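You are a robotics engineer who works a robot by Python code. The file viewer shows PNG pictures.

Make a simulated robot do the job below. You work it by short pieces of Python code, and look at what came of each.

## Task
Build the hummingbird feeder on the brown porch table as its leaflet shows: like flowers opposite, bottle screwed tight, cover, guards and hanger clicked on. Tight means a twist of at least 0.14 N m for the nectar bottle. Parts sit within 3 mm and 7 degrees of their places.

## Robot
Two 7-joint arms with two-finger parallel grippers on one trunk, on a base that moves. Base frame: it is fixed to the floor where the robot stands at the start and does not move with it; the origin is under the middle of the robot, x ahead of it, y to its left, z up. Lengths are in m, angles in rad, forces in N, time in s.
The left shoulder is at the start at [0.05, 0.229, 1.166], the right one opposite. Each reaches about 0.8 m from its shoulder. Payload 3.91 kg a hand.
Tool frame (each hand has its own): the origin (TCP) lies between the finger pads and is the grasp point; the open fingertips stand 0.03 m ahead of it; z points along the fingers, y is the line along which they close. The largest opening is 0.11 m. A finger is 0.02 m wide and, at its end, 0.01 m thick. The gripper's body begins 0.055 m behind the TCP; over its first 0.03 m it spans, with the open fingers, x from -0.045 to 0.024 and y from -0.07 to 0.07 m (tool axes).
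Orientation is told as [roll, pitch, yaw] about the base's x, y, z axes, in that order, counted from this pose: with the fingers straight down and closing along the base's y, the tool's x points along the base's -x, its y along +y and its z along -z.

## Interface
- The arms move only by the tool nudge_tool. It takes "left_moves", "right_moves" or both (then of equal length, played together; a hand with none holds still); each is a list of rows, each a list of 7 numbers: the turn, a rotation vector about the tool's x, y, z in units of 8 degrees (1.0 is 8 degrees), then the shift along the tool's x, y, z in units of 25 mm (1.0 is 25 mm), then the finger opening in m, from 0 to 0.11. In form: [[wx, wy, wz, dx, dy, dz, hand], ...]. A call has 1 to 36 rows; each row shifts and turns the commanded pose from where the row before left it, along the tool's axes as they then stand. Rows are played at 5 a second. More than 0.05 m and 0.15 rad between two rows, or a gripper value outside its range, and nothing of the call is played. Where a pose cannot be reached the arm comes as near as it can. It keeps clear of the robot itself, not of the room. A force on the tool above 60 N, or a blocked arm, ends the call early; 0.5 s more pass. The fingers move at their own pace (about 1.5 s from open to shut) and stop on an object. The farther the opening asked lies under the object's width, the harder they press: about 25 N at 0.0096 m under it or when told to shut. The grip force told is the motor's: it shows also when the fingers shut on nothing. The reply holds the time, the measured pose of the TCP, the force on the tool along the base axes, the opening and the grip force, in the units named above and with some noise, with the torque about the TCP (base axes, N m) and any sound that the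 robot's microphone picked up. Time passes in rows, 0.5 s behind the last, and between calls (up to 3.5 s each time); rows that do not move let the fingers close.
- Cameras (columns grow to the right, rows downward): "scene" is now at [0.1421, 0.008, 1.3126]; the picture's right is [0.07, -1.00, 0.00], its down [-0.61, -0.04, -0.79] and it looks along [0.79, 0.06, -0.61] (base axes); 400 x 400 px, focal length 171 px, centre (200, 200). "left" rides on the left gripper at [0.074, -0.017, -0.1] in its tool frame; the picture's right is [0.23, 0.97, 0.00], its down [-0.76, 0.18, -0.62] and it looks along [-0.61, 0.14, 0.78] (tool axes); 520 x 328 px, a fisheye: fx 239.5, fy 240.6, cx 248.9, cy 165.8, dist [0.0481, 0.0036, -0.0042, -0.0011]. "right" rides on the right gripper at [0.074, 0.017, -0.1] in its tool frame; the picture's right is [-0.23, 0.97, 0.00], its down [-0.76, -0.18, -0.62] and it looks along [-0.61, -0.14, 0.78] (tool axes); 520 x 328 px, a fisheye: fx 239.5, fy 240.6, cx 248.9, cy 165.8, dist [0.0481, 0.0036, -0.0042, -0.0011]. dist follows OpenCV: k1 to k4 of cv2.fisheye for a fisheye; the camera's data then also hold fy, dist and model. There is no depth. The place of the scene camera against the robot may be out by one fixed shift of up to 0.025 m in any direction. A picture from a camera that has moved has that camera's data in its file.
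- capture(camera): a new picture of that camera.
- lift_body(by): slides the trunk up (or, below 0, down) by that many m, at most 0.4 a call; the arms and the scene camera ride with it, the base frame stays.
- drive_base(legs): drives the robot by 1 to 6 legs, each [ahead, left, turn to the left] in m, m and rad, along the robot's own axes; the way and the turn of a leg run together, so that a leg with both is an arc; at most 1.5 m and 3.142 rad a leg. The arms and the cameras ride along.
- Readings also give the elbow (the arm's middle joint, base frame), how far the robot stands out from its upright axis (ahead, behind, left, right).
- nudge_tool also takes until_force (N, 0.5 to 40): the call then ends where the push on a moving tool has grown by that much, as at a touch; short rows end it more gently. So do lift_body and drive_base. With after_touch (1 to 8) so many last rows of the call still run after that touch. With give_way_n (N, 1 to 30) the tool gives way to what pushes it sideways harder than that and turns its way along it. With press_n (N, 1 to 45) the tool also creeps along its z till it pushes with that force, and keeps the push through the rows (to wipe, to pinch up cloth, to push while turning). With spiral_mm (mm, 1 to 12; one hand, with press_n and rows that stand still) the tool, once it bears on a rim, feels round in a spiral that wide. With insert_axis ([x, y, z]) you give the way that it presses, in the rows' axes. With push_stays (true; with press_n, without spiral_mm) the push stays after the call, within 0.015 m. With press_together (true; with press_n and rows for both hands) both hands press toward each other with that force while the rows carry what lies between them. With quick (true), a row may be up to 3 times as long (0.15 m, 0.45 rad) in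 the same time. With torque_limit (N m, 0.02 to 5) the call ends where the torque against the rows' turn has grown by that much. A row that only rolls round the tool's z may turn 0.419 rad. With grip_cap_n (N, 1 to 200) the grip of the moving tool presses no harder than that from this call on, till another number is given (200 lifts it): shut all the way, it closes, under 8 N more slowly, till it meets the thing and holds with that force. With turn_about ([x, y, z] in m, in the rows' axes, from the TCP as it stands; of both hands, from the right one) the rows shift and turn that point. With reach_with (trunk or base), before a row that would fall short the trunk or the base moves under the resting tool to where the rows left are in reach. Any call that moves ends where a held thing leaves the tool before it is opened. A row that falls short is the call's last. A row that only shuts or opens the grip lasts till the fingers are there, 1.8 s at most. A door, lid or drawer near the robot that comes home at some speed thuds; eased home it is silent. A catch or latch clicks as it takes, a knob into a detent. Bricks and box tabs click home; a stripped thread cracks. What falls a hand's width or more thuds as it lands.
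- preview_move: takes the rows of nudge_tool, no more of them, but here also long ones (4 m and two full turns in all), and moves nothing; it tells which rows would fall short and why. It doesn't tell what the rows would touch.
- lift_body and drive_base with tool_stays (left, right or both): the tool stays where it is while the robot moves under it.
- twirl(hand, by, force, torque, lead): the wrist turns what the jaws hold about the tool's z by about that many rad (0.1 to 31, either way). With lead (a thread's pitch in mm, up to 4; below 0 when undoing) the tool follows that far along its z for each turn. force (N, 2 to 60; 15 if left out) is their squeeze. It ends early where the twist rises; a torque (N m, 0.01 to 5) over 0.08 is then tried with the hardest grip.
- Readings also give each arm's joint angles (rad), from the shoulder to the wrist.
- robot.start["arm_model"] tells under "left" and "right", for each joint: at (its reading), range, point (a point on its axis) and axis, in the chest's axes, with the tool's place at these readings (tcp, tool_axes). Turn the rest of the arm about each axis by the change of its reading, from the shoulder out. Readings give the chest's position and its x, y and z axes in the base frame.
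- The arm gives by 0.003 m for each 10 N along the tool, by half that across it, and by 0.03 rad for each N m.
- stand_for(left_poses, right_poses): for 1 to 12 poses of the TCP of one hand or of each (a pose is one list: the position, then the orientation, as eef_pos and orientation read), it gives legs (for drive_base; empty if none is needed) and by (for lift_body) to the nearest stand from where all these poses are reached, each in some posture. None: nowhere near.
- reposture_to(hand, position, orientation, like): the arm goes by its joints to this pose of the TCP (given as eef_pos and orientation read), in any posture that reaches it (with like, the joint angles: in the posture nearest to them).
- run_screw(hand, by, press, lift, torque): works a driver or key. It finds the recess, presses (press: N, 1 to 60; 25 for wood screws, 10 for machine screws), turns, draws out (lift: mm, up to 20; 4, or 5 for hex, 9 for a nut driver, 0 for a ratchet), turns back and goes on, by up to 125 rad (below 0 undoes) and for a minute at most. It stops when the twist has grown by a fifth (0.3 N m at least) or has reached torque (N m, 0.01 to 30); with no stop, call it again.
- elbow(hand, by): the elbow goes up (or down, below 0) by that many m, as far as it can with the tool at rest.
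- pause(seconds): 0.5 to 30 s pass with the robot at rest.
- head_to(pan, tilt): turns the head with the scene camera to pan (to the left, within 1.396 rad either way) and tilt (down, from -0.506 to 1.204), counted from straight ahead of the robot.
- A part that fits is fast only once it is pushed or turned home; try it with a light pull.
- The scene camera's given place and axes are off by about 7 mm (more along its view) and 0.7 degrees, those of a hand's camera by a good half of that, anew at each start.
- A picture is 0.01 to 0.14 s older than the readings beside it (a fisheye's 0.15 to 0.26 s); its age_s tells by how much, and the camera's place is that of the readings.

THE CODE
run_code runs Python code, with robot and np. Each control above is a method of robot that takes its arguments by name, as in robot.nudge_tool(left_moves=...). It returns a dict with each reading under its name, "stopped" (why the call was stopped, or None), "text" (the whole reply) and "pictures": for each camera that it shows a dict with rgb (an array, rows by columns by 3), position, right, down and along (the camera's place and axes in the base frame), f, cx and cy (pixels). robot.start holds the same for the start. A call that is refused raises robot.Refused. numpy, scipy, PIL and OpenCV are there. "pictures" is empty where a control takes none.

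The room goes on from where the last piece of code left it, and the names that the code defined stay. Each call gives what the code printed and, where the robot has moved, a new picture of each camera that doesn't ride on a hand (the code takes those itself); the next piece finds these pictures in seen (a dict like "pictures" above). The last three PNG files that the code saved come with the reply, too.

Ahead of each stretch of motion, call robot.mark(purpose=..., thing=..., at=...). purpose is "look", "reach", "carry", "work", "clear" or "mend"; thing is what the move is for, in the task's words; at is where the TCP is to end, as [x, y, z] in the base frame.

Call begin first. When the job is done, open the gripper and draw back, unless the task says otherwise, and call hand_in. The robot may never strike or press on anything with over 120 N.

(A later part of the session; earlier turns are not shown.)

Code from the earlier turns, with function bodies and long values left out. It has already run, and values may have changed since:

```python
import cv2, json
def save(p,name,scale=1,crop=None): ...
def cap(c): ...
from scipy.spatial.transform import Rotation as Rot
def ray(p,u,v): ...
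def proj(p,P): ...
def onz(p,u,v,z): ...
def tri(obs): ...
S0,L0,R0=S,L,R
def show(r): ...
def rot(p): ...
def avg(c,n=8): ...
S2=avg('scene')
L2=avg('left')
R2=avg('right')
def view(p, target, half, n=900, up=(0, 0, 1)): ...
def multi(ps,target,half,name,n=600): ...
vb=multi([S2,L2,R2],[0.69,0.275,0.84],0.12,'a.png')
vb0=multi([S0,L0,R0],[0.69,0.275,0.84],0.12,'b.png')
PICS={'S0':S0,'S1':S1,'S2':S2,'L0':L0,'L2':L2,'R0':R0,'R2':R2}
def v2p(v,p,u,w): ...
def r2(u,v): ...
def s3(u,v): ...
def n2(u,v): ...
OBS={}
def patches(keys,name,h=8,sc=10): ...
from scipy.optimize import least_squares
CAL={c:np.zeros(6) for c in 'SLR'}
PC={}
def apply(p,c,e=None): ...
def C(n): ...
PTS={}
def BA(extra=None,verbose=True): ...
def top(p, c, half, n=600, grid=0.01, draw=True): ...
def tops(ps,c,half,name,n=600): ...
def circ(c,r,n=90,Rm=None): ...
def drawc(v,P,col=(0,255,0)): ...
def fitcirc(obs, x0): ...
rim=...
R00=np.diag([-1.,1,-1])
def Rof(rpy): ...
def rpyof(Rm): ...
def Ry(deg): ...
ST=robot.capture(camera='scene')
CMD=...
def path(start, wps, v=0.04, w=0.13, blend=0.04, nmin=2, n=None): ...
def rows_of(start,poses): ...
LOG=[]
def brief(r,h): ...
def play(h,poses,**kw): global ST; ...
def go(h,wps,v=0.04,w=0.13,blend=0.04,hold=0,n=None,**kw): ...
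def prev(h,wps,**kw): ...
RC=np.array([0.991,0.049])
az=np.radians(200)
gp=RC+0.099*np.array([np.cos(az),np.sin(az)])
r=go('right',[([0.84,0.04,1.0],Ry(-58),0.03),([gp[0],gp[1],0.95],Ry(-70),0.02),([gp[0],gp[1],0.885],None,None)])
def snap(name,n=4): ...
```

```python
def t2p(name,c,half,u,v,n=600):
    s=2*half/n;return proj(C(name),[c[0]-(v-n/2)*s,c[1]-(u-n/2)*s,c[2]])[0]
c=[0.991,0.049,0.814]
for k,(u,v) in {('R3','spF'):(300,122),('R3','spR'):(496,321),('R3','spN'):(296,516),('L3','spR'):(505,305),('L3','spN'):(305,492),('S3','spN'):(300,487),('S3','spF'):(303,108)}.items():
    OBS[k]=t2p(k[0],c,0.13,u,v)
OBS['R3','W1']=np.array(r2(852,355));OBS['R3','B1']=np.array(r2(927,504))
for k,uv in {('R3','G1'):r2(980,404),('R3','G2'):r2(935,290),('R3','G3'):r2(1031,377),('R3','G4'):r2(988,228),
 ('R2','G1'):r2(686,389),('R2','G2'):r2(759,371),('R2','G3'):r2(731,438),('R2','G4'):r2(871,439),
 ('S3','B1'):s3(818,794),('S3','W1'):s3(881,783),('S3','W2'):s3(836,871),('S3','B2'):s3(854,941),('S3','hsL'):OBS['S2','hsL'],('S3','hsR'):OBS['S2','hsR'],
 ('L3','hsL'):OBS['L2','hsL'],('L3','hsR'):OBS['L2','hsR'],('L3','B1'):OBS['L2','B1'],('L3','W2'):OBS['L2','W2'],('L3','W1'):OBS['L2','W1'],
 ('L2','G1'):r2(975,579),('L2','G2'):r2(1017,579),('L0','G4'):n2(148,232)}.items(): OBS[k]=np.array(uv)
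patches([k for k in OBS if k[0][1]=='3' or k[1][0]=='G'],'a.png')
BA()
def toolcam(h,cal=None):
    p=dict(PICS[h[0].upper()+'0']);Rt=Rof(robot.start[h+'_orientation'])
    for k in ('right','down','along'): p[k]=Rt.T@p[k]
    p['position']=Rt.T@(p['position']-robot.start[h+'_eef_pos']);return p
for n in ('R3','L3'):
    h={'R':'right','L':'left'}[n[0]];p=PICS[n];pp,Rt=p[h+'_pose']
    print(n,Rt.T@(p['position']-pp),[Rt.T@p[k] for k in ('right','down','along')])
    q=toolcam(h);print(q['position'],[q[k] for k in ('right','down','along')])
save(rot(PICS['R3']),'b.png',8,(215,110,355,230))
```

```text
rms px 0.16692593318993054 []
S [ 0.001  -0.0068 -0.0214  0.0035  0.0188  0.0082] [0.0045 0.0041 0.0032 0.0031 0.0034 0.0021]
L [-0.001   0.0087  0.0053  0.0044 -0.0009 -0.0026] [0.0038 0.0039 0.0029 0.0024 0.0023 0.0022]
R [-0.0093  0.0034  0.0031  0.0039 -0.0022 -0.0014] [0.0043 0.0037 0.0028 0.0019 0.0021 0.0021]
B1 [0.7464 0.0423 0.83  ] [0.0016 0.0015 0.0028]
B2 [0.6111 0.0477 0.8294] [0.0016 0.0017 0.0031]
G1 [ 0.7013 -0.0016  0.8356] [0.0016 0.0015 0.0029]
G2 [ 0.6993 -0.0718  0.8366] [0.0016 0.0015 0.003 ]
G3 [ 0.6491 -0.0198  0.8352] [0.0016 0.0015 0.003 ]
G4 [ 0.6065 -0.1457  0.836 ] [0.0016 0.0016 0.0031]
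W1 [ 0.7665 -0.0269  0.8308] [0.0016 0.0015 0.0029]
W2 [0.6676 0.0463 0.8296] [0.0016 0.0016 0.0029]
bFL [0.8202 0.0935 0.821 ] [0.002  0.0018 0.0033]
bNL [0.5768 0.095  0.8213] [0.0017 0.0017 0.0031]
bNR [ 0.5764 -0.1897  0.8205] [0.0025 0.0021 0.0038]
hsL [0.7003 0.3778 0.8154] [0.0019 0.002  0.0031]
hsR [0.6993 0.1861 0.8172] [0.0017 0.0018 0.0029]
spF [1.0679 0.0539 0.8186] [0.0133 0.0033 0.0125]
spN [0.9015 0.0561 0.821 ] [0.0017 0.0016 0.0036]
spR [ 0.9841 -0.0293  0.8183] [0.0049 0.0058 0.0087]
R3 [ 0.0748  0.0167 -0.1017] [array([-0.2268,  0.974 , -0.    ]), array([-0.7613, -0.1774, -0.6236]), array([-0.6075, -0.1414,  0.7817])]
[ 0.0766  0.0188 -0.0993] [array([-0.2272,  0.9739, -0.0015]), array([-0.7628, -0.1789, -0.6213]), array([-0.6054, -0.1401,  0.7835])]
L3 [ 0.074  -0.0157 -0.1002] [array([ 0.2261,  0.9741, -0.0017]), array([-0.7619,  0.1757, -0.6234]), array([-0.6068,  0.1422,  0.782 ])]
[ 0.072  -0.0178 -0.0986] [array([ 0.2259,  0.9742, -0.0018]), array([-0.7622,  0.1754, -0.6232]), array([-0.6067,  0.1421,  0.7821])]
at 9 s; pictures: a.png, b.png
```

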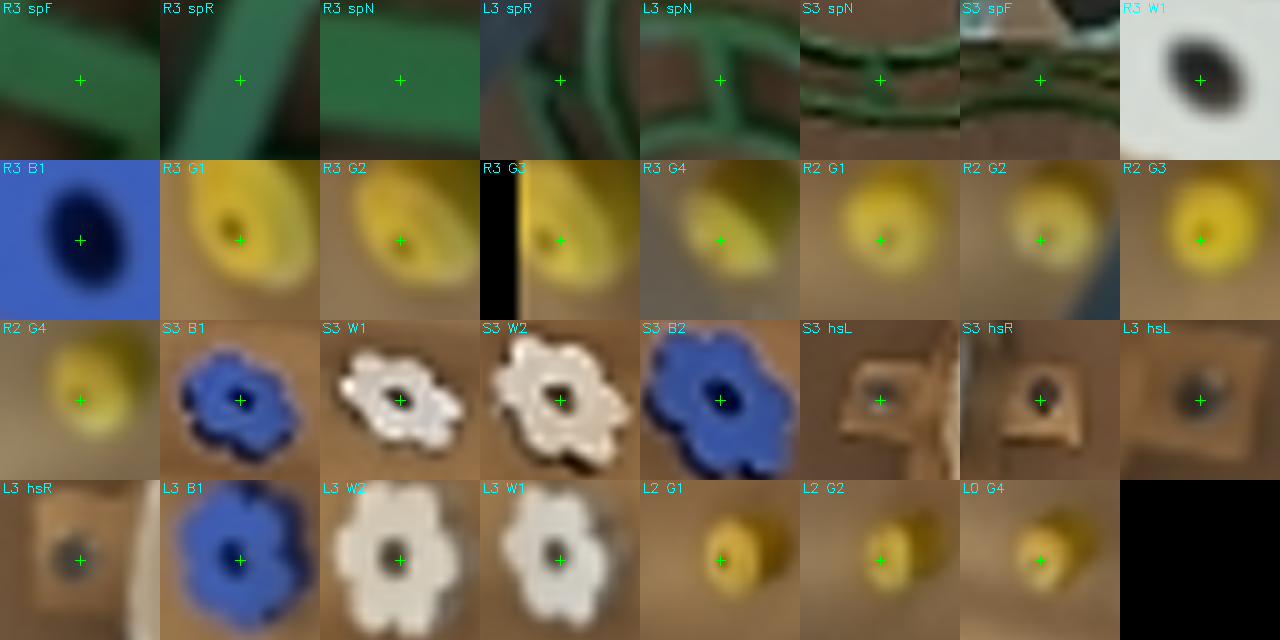

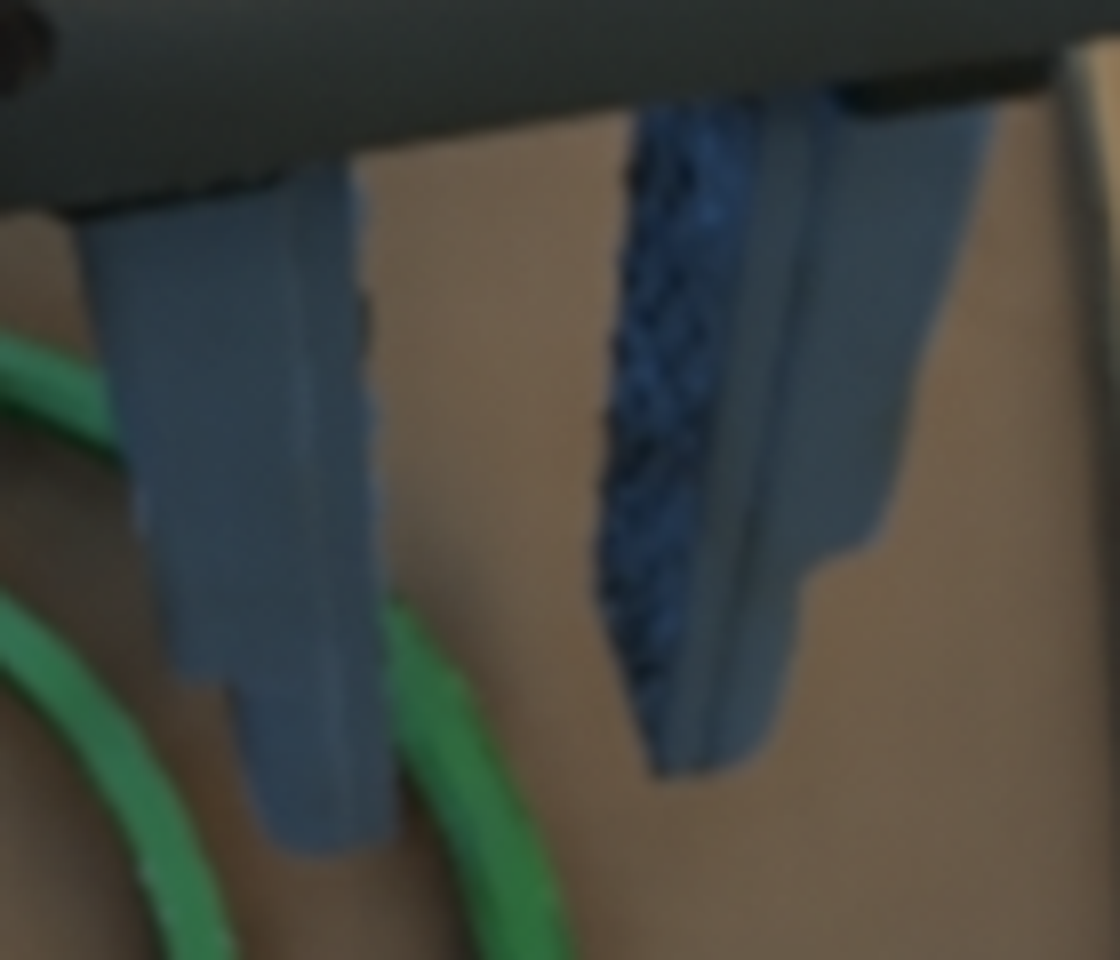

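```python
for n in ('L2','L3','S2','S3','R2','R3'): print(n,PICS[n]['position'],PICS[n]['along'],PICS[n]['right'],PC[n])
def zr(n,x,y,w=60,h=60,sc=10,gain=1.5):
    im=cv2.resize(rot(PICS[n])[y:y+h,x:x+w],None,fx=sc,fy=sc,interpolation=cv2.INTER_CUBIC)
    return np.clip(im*gain,0,255).astype(np.uint8)
def zp(x,y,u,v,sc=10): return np.array([519-(x+(u+0.5)/sc-0.5),327-(y+(v+0.5)/sc-0.5)])
save(np.vstack([np.hstack([zr('R2',150,180),zr('R2',335,145)]),np.hstack([zr('L2',160,145),zr('L2',345,180)])]),'a.png')
```

```text
L2 [0.6027 0.431  1.2642] [ 0.6073  0.1398 -0.782 ] [-0.2264  0.974  -0.0016] [ 0.      0.0003 -0.0009 -0.0002 -0.0003 -0.0002]
L3 [0.6026 0.4309 1.2644] [ 0.6076  0.1399 -0.7818] [-0.2261  0.9741 -0.0014] [-0.0001  0.0003  0.0001 -0.0004 -0.0001  0.0001]
S2 [0.418  0.2483 1.3161] [ 0.8112  0.0561 -0.5821] [ 0.0692 -0.9976  0.0002] [-0.     -0.0001 -0.0003 -0.     -0.0001 -0.0001]
S3 [0.4179 0.2483 1.3153] [ 0.8115  0.0562 -0.5817] [ 0.0691 -0.9976  0.    ] [-0.0003  0.     -0.0002  0.0001 -0.0003 -0.    ]
R2 [0.5359 0.1571 1.1694] [ 0.6065 -0.1436 -0.782 ] [ 0.2281  0.9737 -0.0017] [ 0.0004  0.0003 -0.0007 -0.0006 -0.0005 -0.0002]
R3 [0.8858 0.0919 0.9858] [ 0.0746 -0.6154 -0.7847] [ 0.9926  0.1217 -0.0011] [-0.0005 -0.0001  0.0002  0.0008 -0.     -0.0002]
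at 9 s; pictures: a.png
```

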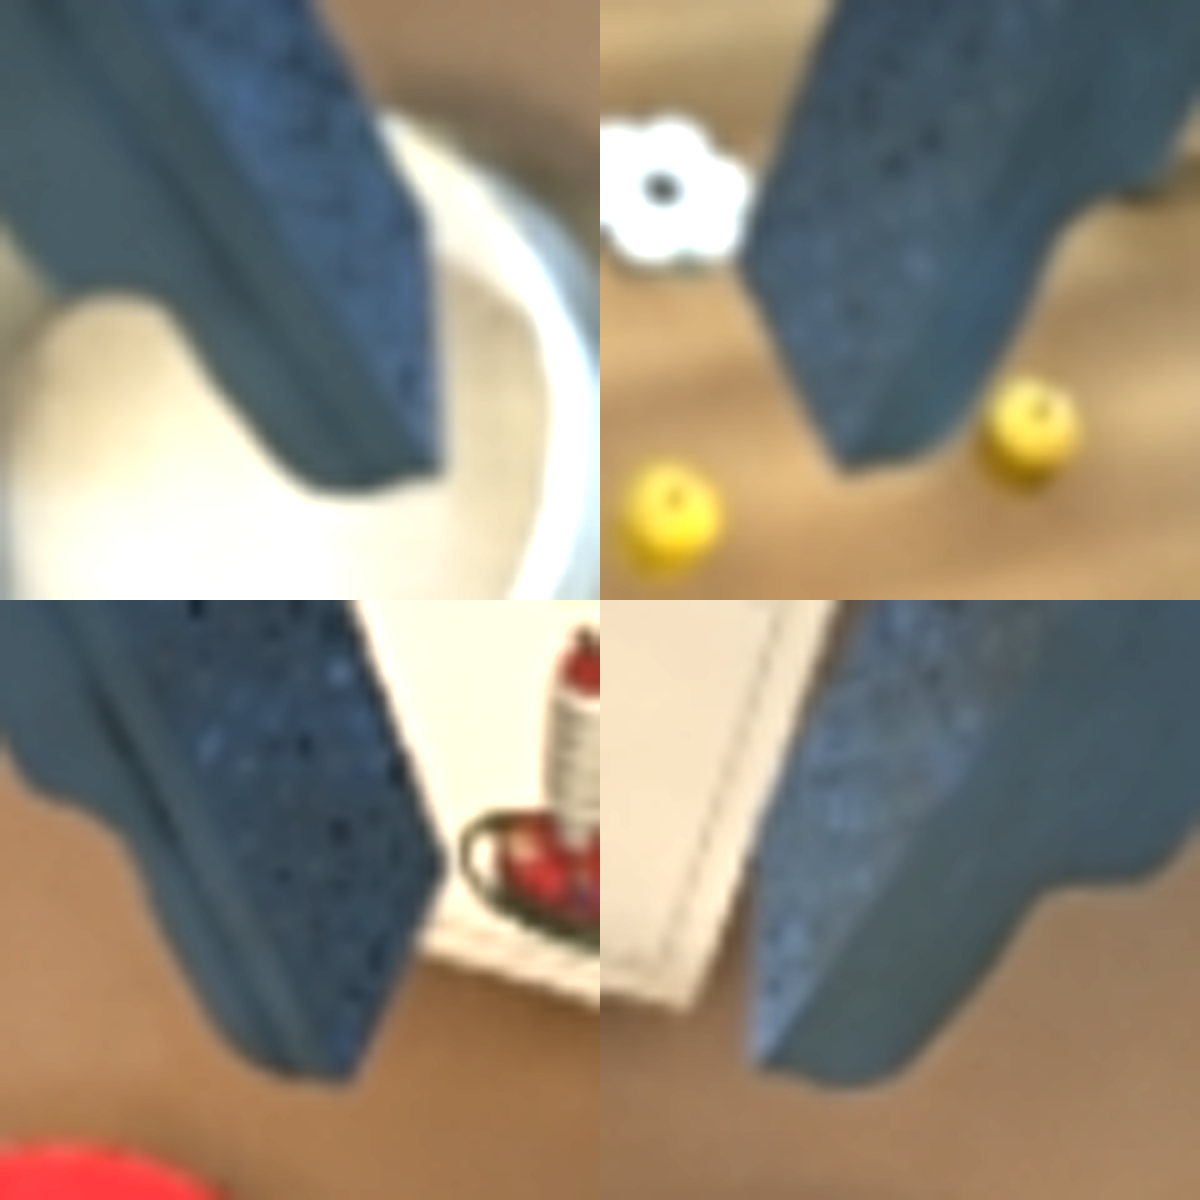

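```python
def nomcam(c):
    sg=1 if c=='R' else -1
    al=np.array([-0.6066,-0.1412*sg,0.7824]);al/=np.linalg.norm(al)
    rg=np.array([-0.1412*sg,0.6066,0]);rg/=np.linalg.norm(rg)
    p=dict(PICS[c+'0']);p.update(position=np.array([0.074,0.0172*sg,-0.1]),right=rg,along=al,down=np.cross(al,rg));return p
NOM={c:nomcam(c) for c in 'LR'}
def tcp_of(p,c):
    N=NOM[c];Rc=np.stack([p['right'],p['down'],p['along']],1);U,_,Vt=np.linalg.svd(Rc);Rc=U@Vt
    Rt=Rc@np.stack([N['right'],N['down'],N['along']],1).T
    return p['position']-Rt@N['position'],Rt
def TP(n): return tcp_of(apply(PICS[n],np.zeros(6),PC.get(n)),n[0])
def TCam(n):
    q=apply(NOM[n[0]],CAL[n[0]]);q['rgb']=PICS[n]['rgb'];return q
FT=[('R',1,0.055,zp(150,180,447,472)),('R',-1,0.055,zp(150,180,428,218)),('R',1,-0.055,zp(335,145,240,480)),('R',-1,-0.055,zp(335,145,136,258)),
('L',1,0.055,zp(160,145,352,487)),('L',-1,0.055,zp(160,145,452,268)),('L',1,-0.055,zp(345,180,146,472)),('L',-1,-0.055,zp(345,180,160,225)),
('R',1,-0.00985,zp(215,110,656,779,8)),('R',-1,-0.00985,zp(215,110,592,588,8)),('R',1,0.00985,zp(215,110,399,843,8))]
def extra(cal,pc,pt):
    r=[];cs={c:apply(NOM[c],cal[c]) for c in 'LR'};X=[]
    for c,sx,y,uv in FT:
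        o,d=ray(cs[c],*uv);X.append((o,d,sx,y))
    # eliminate the finger half width and tip z linearly
    A=[];b=[]
    for o,d,sx,y in X:
        M=(np.eye(3)-np.outer(d,d))/0.00025;A.append(M@np.array([[sx,0],[0,0],[0,1.]]));b.append(M@(o-np.array([0,y,0])))
    A.append(np.diag([1/0.0007,1/0.0005]));b.append(np.array([0.01/0.0007,0.03/0.0005]))
    A=np.vstack(A);b=np.concatenate(b);s=np.linalg.lstsq(A,b,rcond=None)[0];extra.s=s
    r=list(A@s-b);extra.r=np.array(r)
    for grp,sd in ((['B1','B2','W1','W2'],.0004),(['bFL','bNL','bNR'],.0005),(['hsL','hsR'],.0005),(['spF','spN','spR'],.0005),(['G1','G2','G3','G4'],.0007)):
        z=np.array([pt[k][2] for k in grp]);r+=list((z-z.mean())/sd)
    return np.array(r)
for k,d in {('R3','W1'):(0.6,-0.6),('R3','B1'):(0.6,0),('R3','G1'):(-0.8,-1.0),('R3','G2'):(0.3,0.6),('R3','G3'):(-1.4,0),('R2','G1'):(0.2,-0.4),('R2','G2'):(0.3,-0.2),('R2','G3'):(0.4,-0.5),('S3','hsL'):(0,-.3),('S3','hsR'):(0.2,-.4),('L3','hsR'):(-.5,0),('L3','B1'):(-.6,0),('L3','W2'):(-.5,-.2),('L3','W1'):(-.5,-.3),('L3','hsL'):(0,-.2)}.items(): OBS[k]=OBS[k]+np.array(d)
BA(extra);print(extra.s,np.abs(extra.r).max())
for n in ('R0','R2','R3','L0','L2','L3'):
    p,Rt=tcp_of(PICS[n],n[0]);print(n,p,np.degrees(rpyof(Rt)),PC[n])
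c=[0.985,0.055,PTS['spN'][2]]
tops([C('R3')],c,0.11,'a.png',1100)
```

```text
rms px 0.15932074972113802 []
S [ 0.0011 -0.0083 -0.0219  0.0048  0.0153  0.0063] [0.0036 0.0036 0.0026 0.0025 0.0025 0.0014]
L [-0.0005  0.0109  0.0042  0.0026  0.0024 -0.0053] [0.0029 0.0022 0.0016 0.0004 0.0006 0.0006]
R [-0.0094  0.0038  0.0014  0.004   0.0005 -0.0045] [0.0034 0.0027 0.0017 0.0005 0.0006 0.0006]
B1 [0.7473 0.042  0.8342] [0.001  0.0008 0.0012]
B2 [0.6116 0.0475 0.8343] [0.0009 0.0008 0.0012]
G1 [ 0.7016 -0.0008  0.8404] [0.001  0.0009 0.0012]
G2 [ 0.7002 -0.0725  0.8409] [0.001  0.001  0.0013]
G3 [ 0.6491 -0.0191  0.8407] [0.0011 0.0009 0.0012]
G4 [ 0.6074 -0.1459  0.8406] [0.0011 0.0012 0.0013]
W1 [ 0.7674 -0.0271  0.8344] [0.001  0.0009 0.0012]
W2 [0.6682 0.0461 0.8342] [0.0009 0.0008 0.0012]
bFL [0.8207 0.0934 0.8255] [0.0014 0.001  0.0015]
bNL [0.5776 0.0944 0.8256] [0.001  0.0008 0.0015]
bNR [ 0.5771 -0.1895  0.8255] [0.0014 0.0012 0.0016]
hsL [0.7001 0.3771 0.8209] [0.001  0.0008 0.0015]
hsR [0.7001 0.1855 0.8213] [0.001  0.0008 0.0015]
spF [1.0667 0.0546 0.8242] [0.0028 0.0012 0.0024]
spN [0.902  0.056  0.8242] [0.0011 0.001  0.0022]
spR [ 0.9837 -0.0277  0.8241] [0.0018 0.0018 0.0024]
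[0.0094 0.0302] 3.119469890914278
R0 [ 0.3353 -0.1011  1.07  ] [ 0.1049  0.0254 -0.0288] [-0.0002 -0.0008  0.0002  0.0005  0.      0.0006]
R2 [0.6099 0.1396 1.0694] [-0.1085 -0.0101 -0.0803] [ 0.0004  0.0002 -0.0008 -0.0003 -0.0008  0.0001]
R3 [0.8949 0.0169 0.8855] [ -0.011    0.2234 -69.9079] [-0.0002 -0.      0.0003  0.0011  0.0002 -0.0001]
L0 [0.4026 0.2064 1.1629] [-0.0611 -0.058   0.0614] [ 0.0007 -0.0006  0.0005  0.0001  0.0007  0.0004]
L2 [0.6768 0.448  1.1642] [-0.0817 -0.0508 -0.022 ] [ 0.0001  0.0008 -0.0014 -0.0007 -0.0002 -0.0002]
L3 [0.6767 0.4479 1.1645] [-0.0657 -0.072  -0.0361] [ 0.0006  0.0004 -0.0002 -0.0006  0.0001 -0.0006]
at 9 s; pictures: a.png
```

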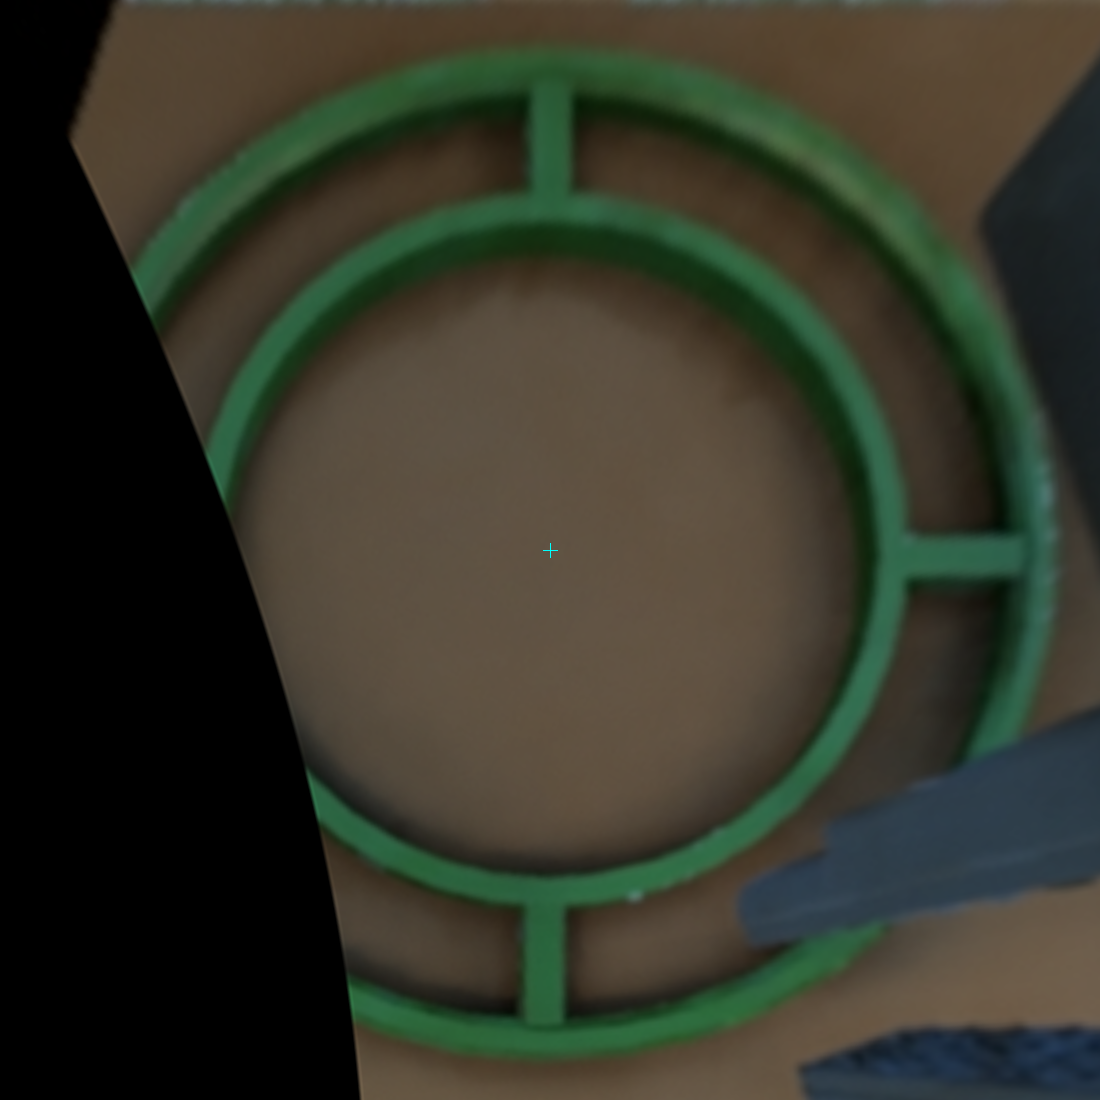

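```python
def sync(n):
    h={'R':'right','L':'left'}[n[0]];p,Rt=TP(n);print('sync',h,p-CMD[h][0],np.degrees(Rot.from_matrix(Rt@CMD[h][1].T).as_rotvec()));CMD[h][0]=p;CMD[h][1]=Rt
def line(h,d,step,g=None):
    p,Rm,g0=CMD[h];d=np.array(d,float);n=max(1,int(np.ceil(np.linalg.norm(d)/step-1e-6)))
    return [(p+d*(i+1)/n,Rm,g0 if g is None else g) for i in range(n)]
def tnow(h):
    c=h[0].upper();p,Rt=tcp_of(cap(h),c);print('cam-tcp',p,np.degrees(rpyof(Rt)).round(2));return p,Rt
sync('R3')
gp=np.array([0.985,0.0554])+0.098*np.array([np.cos(az),np.sin(az)])
r=go('right',[([gp[0],gp[1],0.865],Ry(-70),None),([gp[0],gp[1],0.852],None,None)],v=0.02)
tnow('right')
r=play('right',line('right',[0,0,-0.012],0.001),until_force=3)
tnow('right')
snap('R4');save(rot(PICS['R4']),'r.png',2)
```

```text
sync right [-0.0019  0.0019  0.0004] [0.1948 0.0844 0.1119]
right t 9.8 pos [0.8934 0.0203 0.851 ] cmd [0.8929 0.0219 0.852 ] rpy [ -0.17  -0.17 -69.84] F [-1.0, -0.1, 0.7] T [0.01, -0.01, 0.01] w 0.0197 gf 0.1 stopped None
   > right joints allow a turn about the tool's z of: [4.538, -1.396]
cam-tcp [0.8921 0.0209 0.8507] [ -0.07  -0.3  -69.98]
right t 11.0 pos [0.8941 0.0209 0.8509] cmd [0.8941 0.0209 0.8509] rpy [ -0.17  -0.17 -69.84] F [-0.3, 0.1, 1.2] T [0.01, -0.02, 0.02] w 0.0197 gf 0.0 stopped stopped in row 3 (right hand): the force on the tool changed by as much as was asked; the commanded pose now lies on the row's line, as far along as the tool got
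   > right joints allow a turn about the tool's z of: [4.538, -1.396]
   > stopped in row 3 (right hand): the force on the tool changed by as much as was asked; the commanded pose now lies on the row's line, as far along as the tool got
cam-tcp [0.8918 0.0228 0.8501] [  0.01  -0.2  -70.04]
at 11 s; pictures: scene, r.png
```

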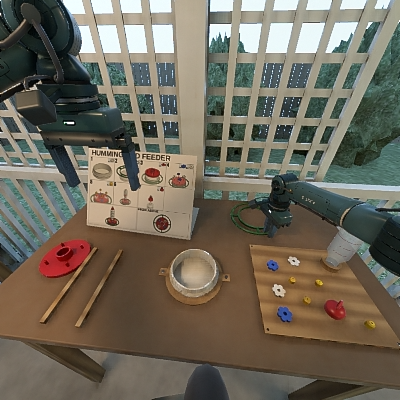

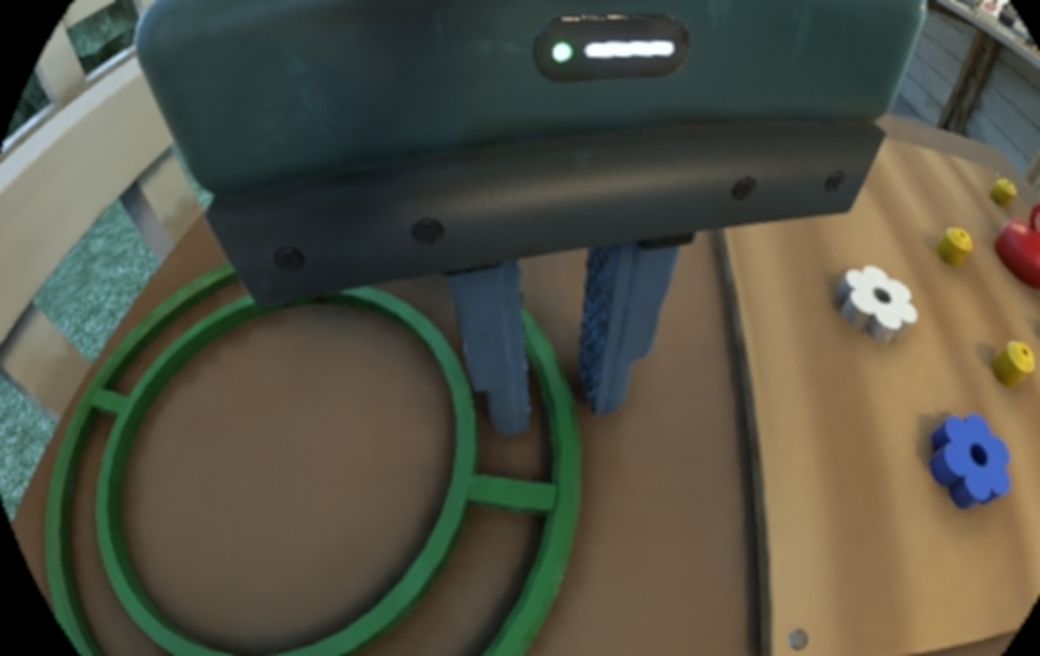

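```python
def blob(n,uv,rad=6,dark=True):
    g=PICS[n]['rgb'].astype(float).max(2);u,v=uv
    for it in range(6):
        U,V=np.meshgrid(np.arange(max(0,int(u)-rad-1),min(g.shape[1],int(u)+rad+2)),np.arange(max(0,int(v)-rad-1),min(g.shape[0],int(v)+rad+2)))
        m=np.hypot(U-u,V-v)<=rad;G=g[V,U];lo=G[m].min();hi=np.percentile(G[m],80)
        W=np.clip((lo+0.7*(hi-lo)-G)/(0.4*(hi-lo)),0,1)*m;u=(W*U).sum()/W.sum();v=(W*V).sum()/W.sum()
    return np.array([u,v])
OBS['R4','W1']=blob('R4',r2(882,296),7);OBS['R4','B1']=blob('R4',r2(979,454),8);OBS['R4','bFL']=np.array(r2(797.5,638))
OBS['R3','W1']=blob('R3',OBS['R3','W1'],7);OBS['R3','B1']=blob('R3',OBS['R3','B1'],8)
OBS['R4','G1']=np.array(r2(1025,352));OBS['R4','G2']=np.array(r2(964,236))
c=[0.985,0.055,0.8242]
tops([C('R3'),C('R4')],c,0.11,'a.png',900)
patches([k for k in OBS if k[0]=='R4'],'b.png')
save(zr('R4',215,150,110,120,9),'c.png')
```

```text
at 11 s; pictures: a.png, b.png, c.png
```

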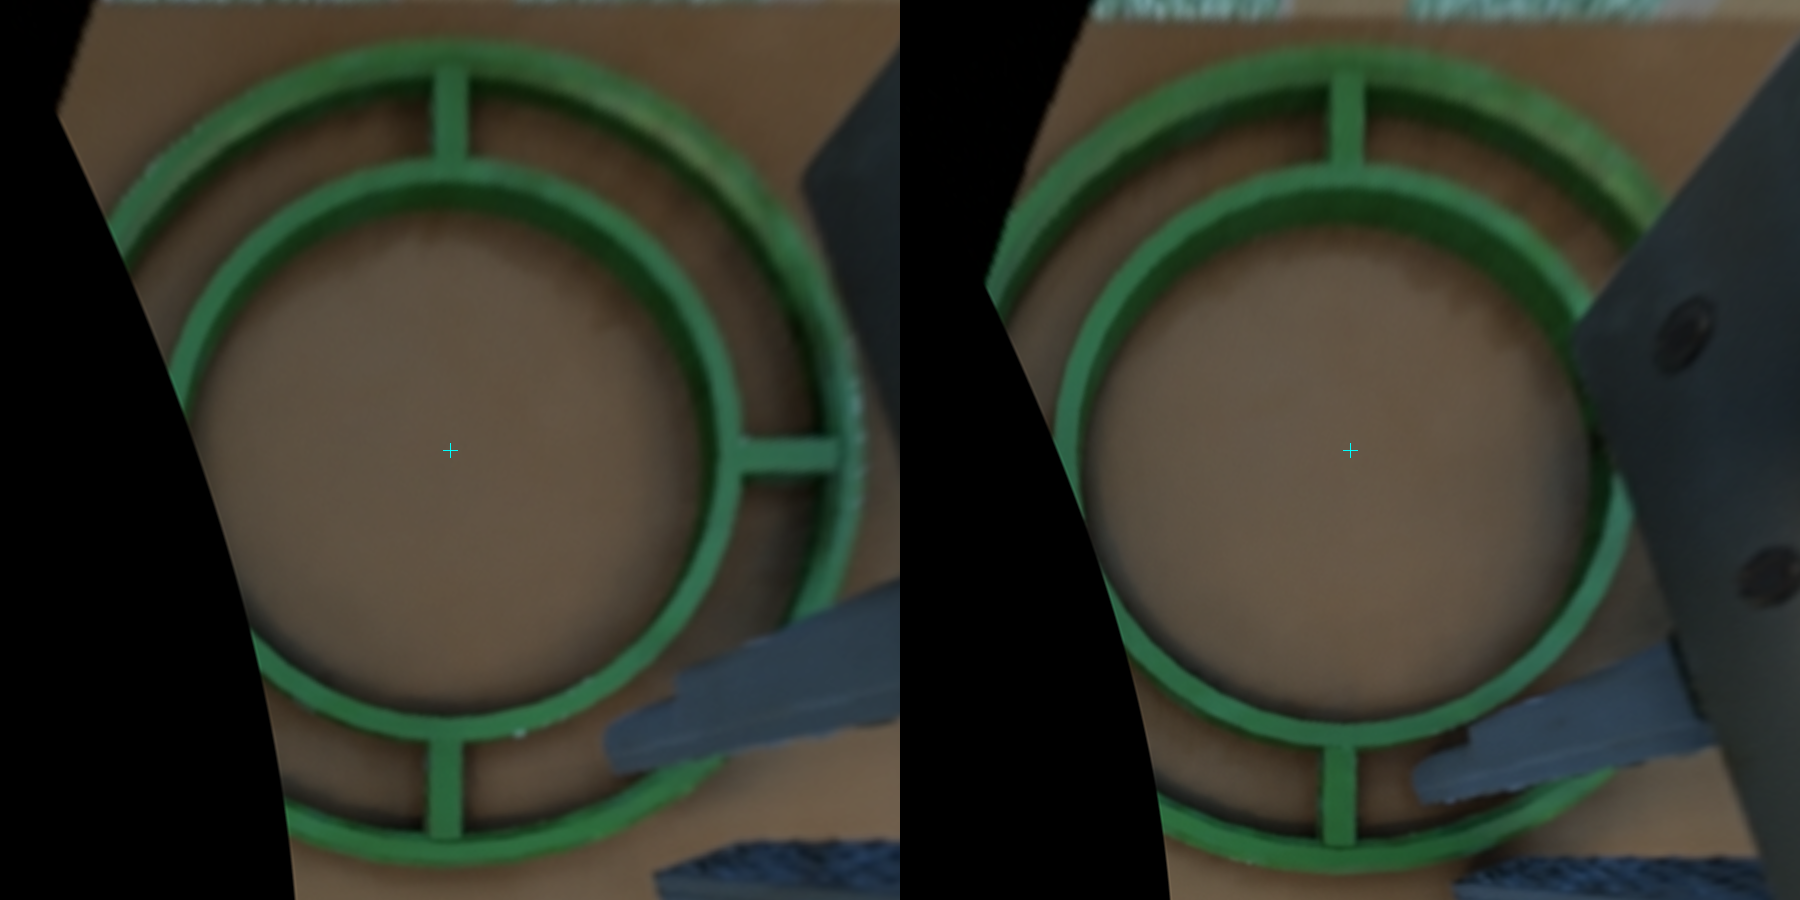

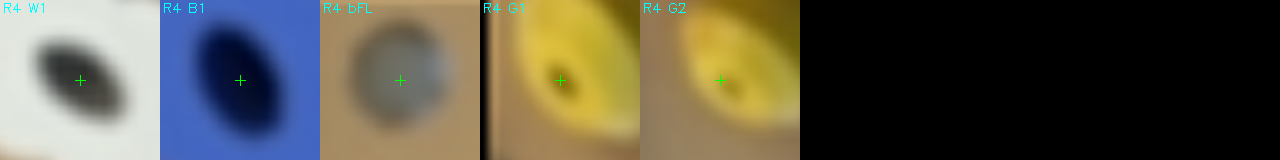

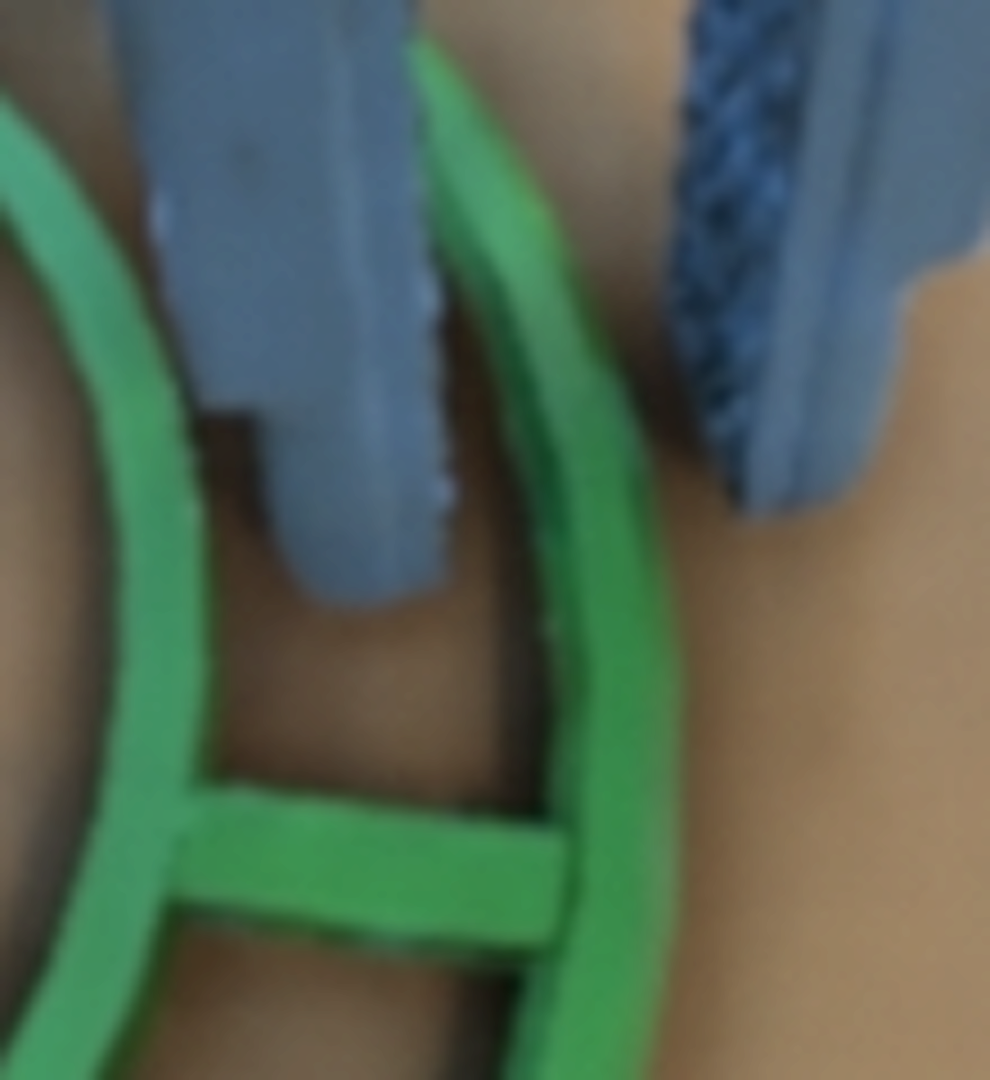

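```python
for k,(u,v) in {('R3','spF'):(451,120),('R4','spF'):(448,126),('R3','spN'):(445,788),('R4','spN'):(440,795)}.items(): OBS[k]=t2p(k[0],c,0.11,u,v,900)
OBS['R4','bFL']+=np.array([0,-0.5]);OBS['R4','G2']+=np.array([1,0.5]);OBS['R4','G1']+=np.array([0.3,0])
sync('R4')
p=CMD['right'][0]+[0,0,0.0005]
r=play('right',[(p,CMD['right'][1],0.0)]*4)
snap('R5',2)
r=go('right',[(p+[0,0,0.05],None,None),(p+[-0.04,0.03,0.075],None,None)],v=0.025,blend=0.025)
snap('R6',2);snap('S6',2);snap('L6',2)
save(np.vstack([rot(PICS['R5']),rot(PICS['R6'])]),'r.png',2)
multi([C('S6'),C('L6')],[0.94,0.085,0.90],0.16,'a.png');
```

```text
sync right [-0.0023  0.0019 -0.0008] [ 0.0389 -0.1823 -0.1941]
right t 12.1 pos [0.8941 0.0209 0.8509] cmd [0.8918 0.0228 0.8506] rpy [ -0.17  -0.17 -69.84] F [0.6, -0.1, -0.2] T [0.02, -0.01, -0.03] w 0.0065 gf 24.9 stopped None
   > right joints allow a turn about the tool's z of: [4.538, -1.396]
right t 13.9 pos [0.853  0.0505 0.9263] cmd [0.8518 0.0528 0.9256] rpy [ -0.17  -0.17 -69.84] F [0.3, 0.1, -1.0] T [-0.02, 0.03, 0.01] w 0.0065 gf 24.9 stopped None
   > right joints allow a turn about the tool's z of: [4.363, -1.745]
at 14 s; pictures: scene, r.png, a.png
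```

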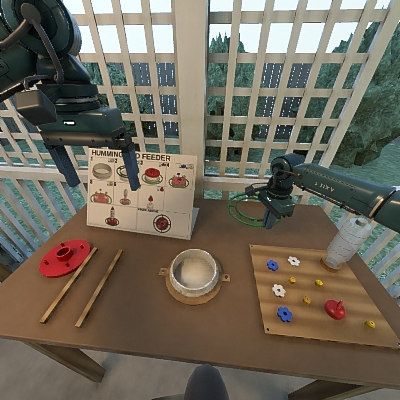

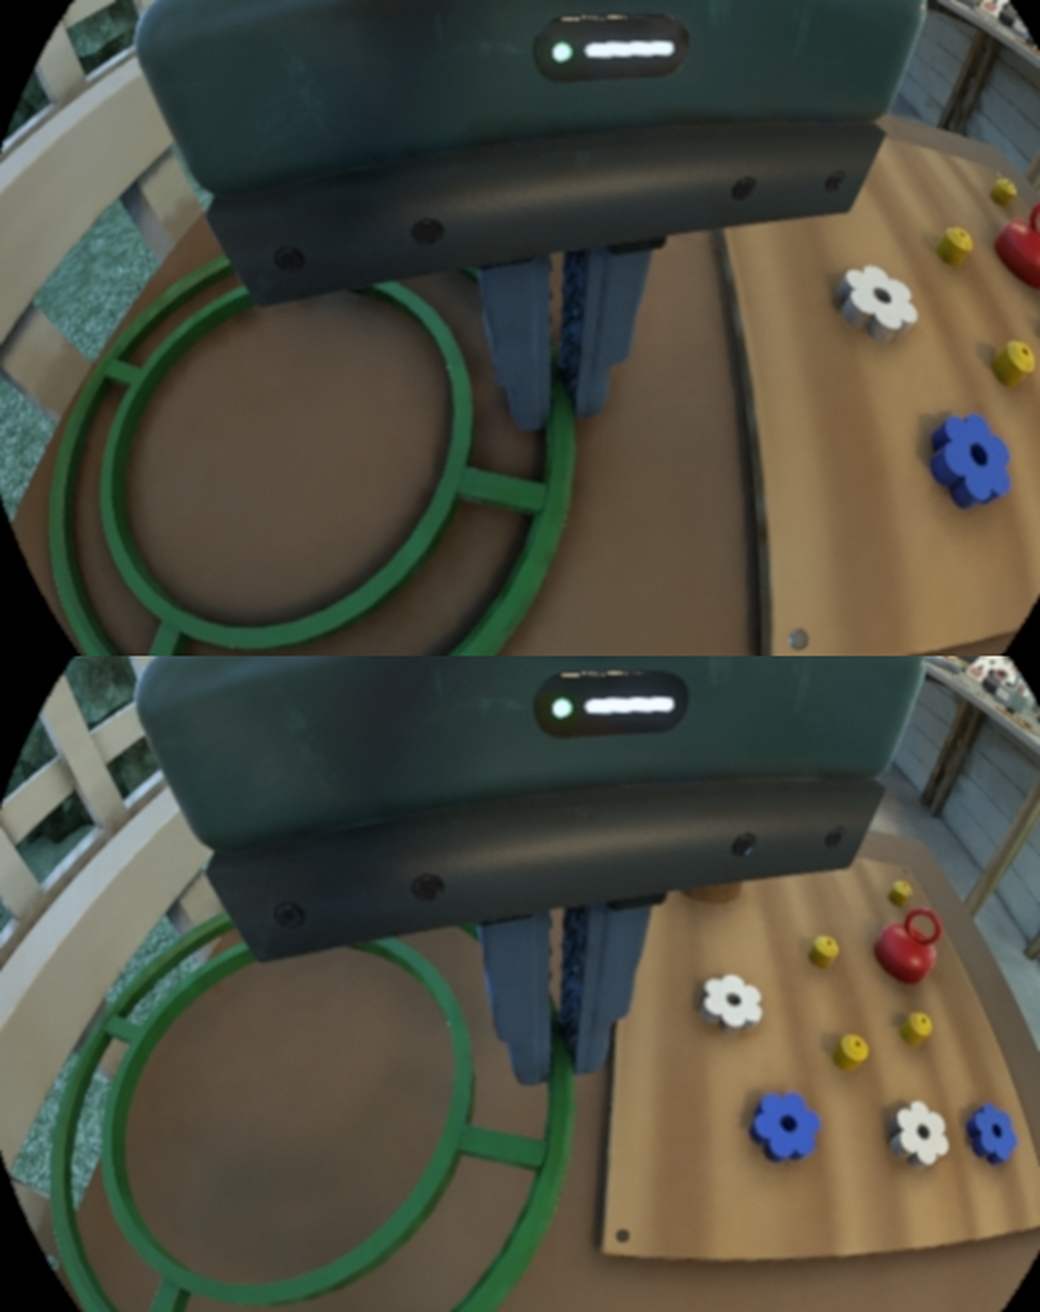

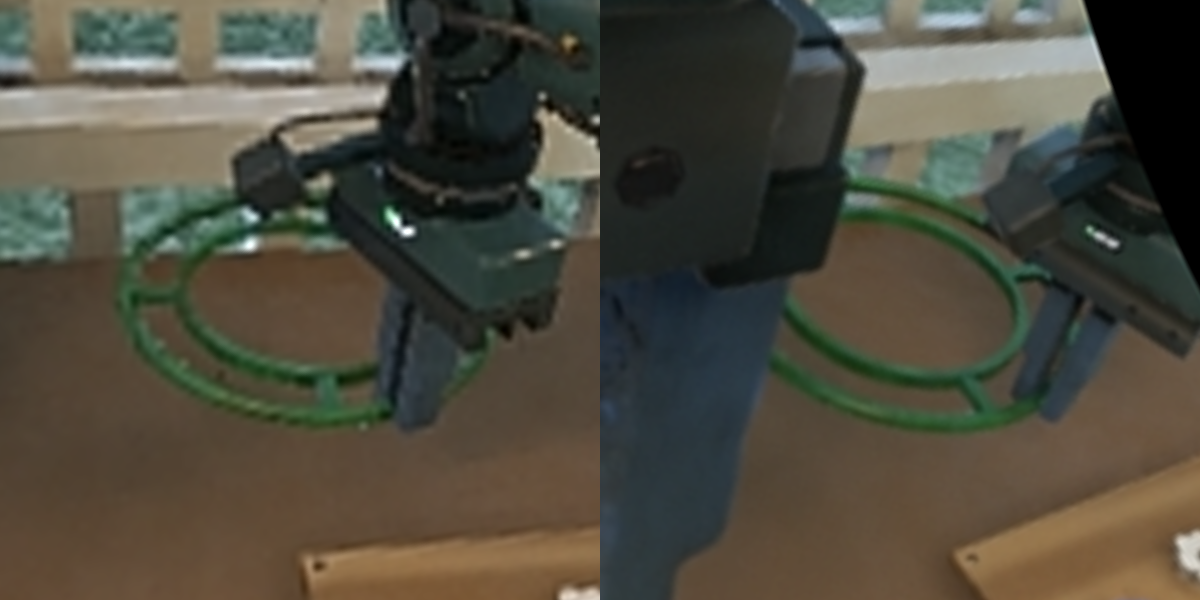

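```python
import inspect
for k,uv,rad in [('W1',r2(734,999-656),6),('B1',r2(789,1124-656),7),('W2',r2(924,1132-656),6),('B2',r2(996,1130-656),5),('bFL',r2(622,1236-656),6)]: OBS['R6',k]=blob('R6',uv,rad)
for k,uv in [('G1',r2(857,1045-656)),('G2',r2(828,943-656)),('G3',r2(922,1021-656)),('G4',r2(904,886-656))]: OBS['R6',k]=np.array(uv)
PCS=np.array([.001]*3+[.0003]*3)
def extra2(cal,pc,pt): return np.concatenate([extra(cal,pc,pt)]+[pc[n]/PCS for n in pc])
BA(extra2)
rim=[(C(n),l) for n,(p,l) in zip(('S2','L2','R2','L0'),rim)]
print(fitcirc(rim,[0.7,0.277,0.86,0.06]))
p,Rt=TP('R6');print(p,np.degrees(rpyof(Rt)))
c6=[p[0]+0.095,p[1]+0.024,p[2]-0.0255];print(c6)
tops([C('R6'),C('L6')],c6,0.11,'a.png',900)
patches([k for k in OBS if k[0]=='R6'],'b.png')
```

```text
rms px 0.19771660769213728 []
S [ 0.0006 -0.0089 -0.0215  0.0044  0.0161  0.0057] [0.0032 0.0031 0.0021 0.0021 0.0022 0.0009]
L [ 0.0021  0.0128  0.0073  0.0023  0.0028 -0.0055] [0.0018 0.0012 0.0012 0.0003 0.0005 0.0006]
R [-0.0057  0.0052  0.0027  0.0038  0.0011 -0.0044] [0.0021 0.0015 0.0014 0.0003 0.0005 0.0005]
B1 [0.7457 0.043  0.8341] [0.0005 0.0003 0.0007]
B2 [0.61   0.0483 0.8344] [0.0006 0.0004 0.0008]
G1 [0.7001 0.0007 0.8401] [0.0006 0.0004 0.0008]
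G2 [ 0.6987 -0.0708  0.8405] [0.0006 0.0006 0.0009]
G3 [ 0.6479 -0.0179  0.8405] [0.0006 0.0005 0.0008]
G4 [ 0.6059 -0.1446  0.8401] [0.0007 0.0007 0.0009]
W1 [ 0.7657 -0.0259  0.8343] [0.0004 0.0004 0.0008]
W2 [0.6667 0.0471 0.8344] [0.0005 0.0004 0.0008]
bFL [0.8197 0.0941 0.8243] [0.0004 0.0003 0.0009]
bNL [0.5767 0.095  0.8245] [0.0006 0.0005 0.001 ]
bNR [ 0.5756 -0.1887  0.8243] [0.001  0.0008 0.0011]
hsL [0.6993 0.3778 0.8205] [0.0007 0.0005 0.0011]
hsR [0.6991 0.1862 0.8209] [0.0006 0.0005 0.0011]
spF [1.065  0.0551 0.824 ] [0.002  0.0007 0.0017]
spN [0.9009 0.0569 0.8239] [0.0004 0.0005 0.0016]
spR [ 0.9821 -0.0271  0.8238] [0.0011 0.0013 0.0017]
(array([0.6986, 0.2816, 0.8574, 0.0626]), np.float64(0.0010083172628769887))
[0.8535 0.0513 0.926 ] [  0.0957  -0.2486 -69.8863]
[np.float64(0.948503588904904), np.float64(0.07526095009090814), np.float64(0.9004955554284381)]
at 14 s; pictures: a.png, b.png
```

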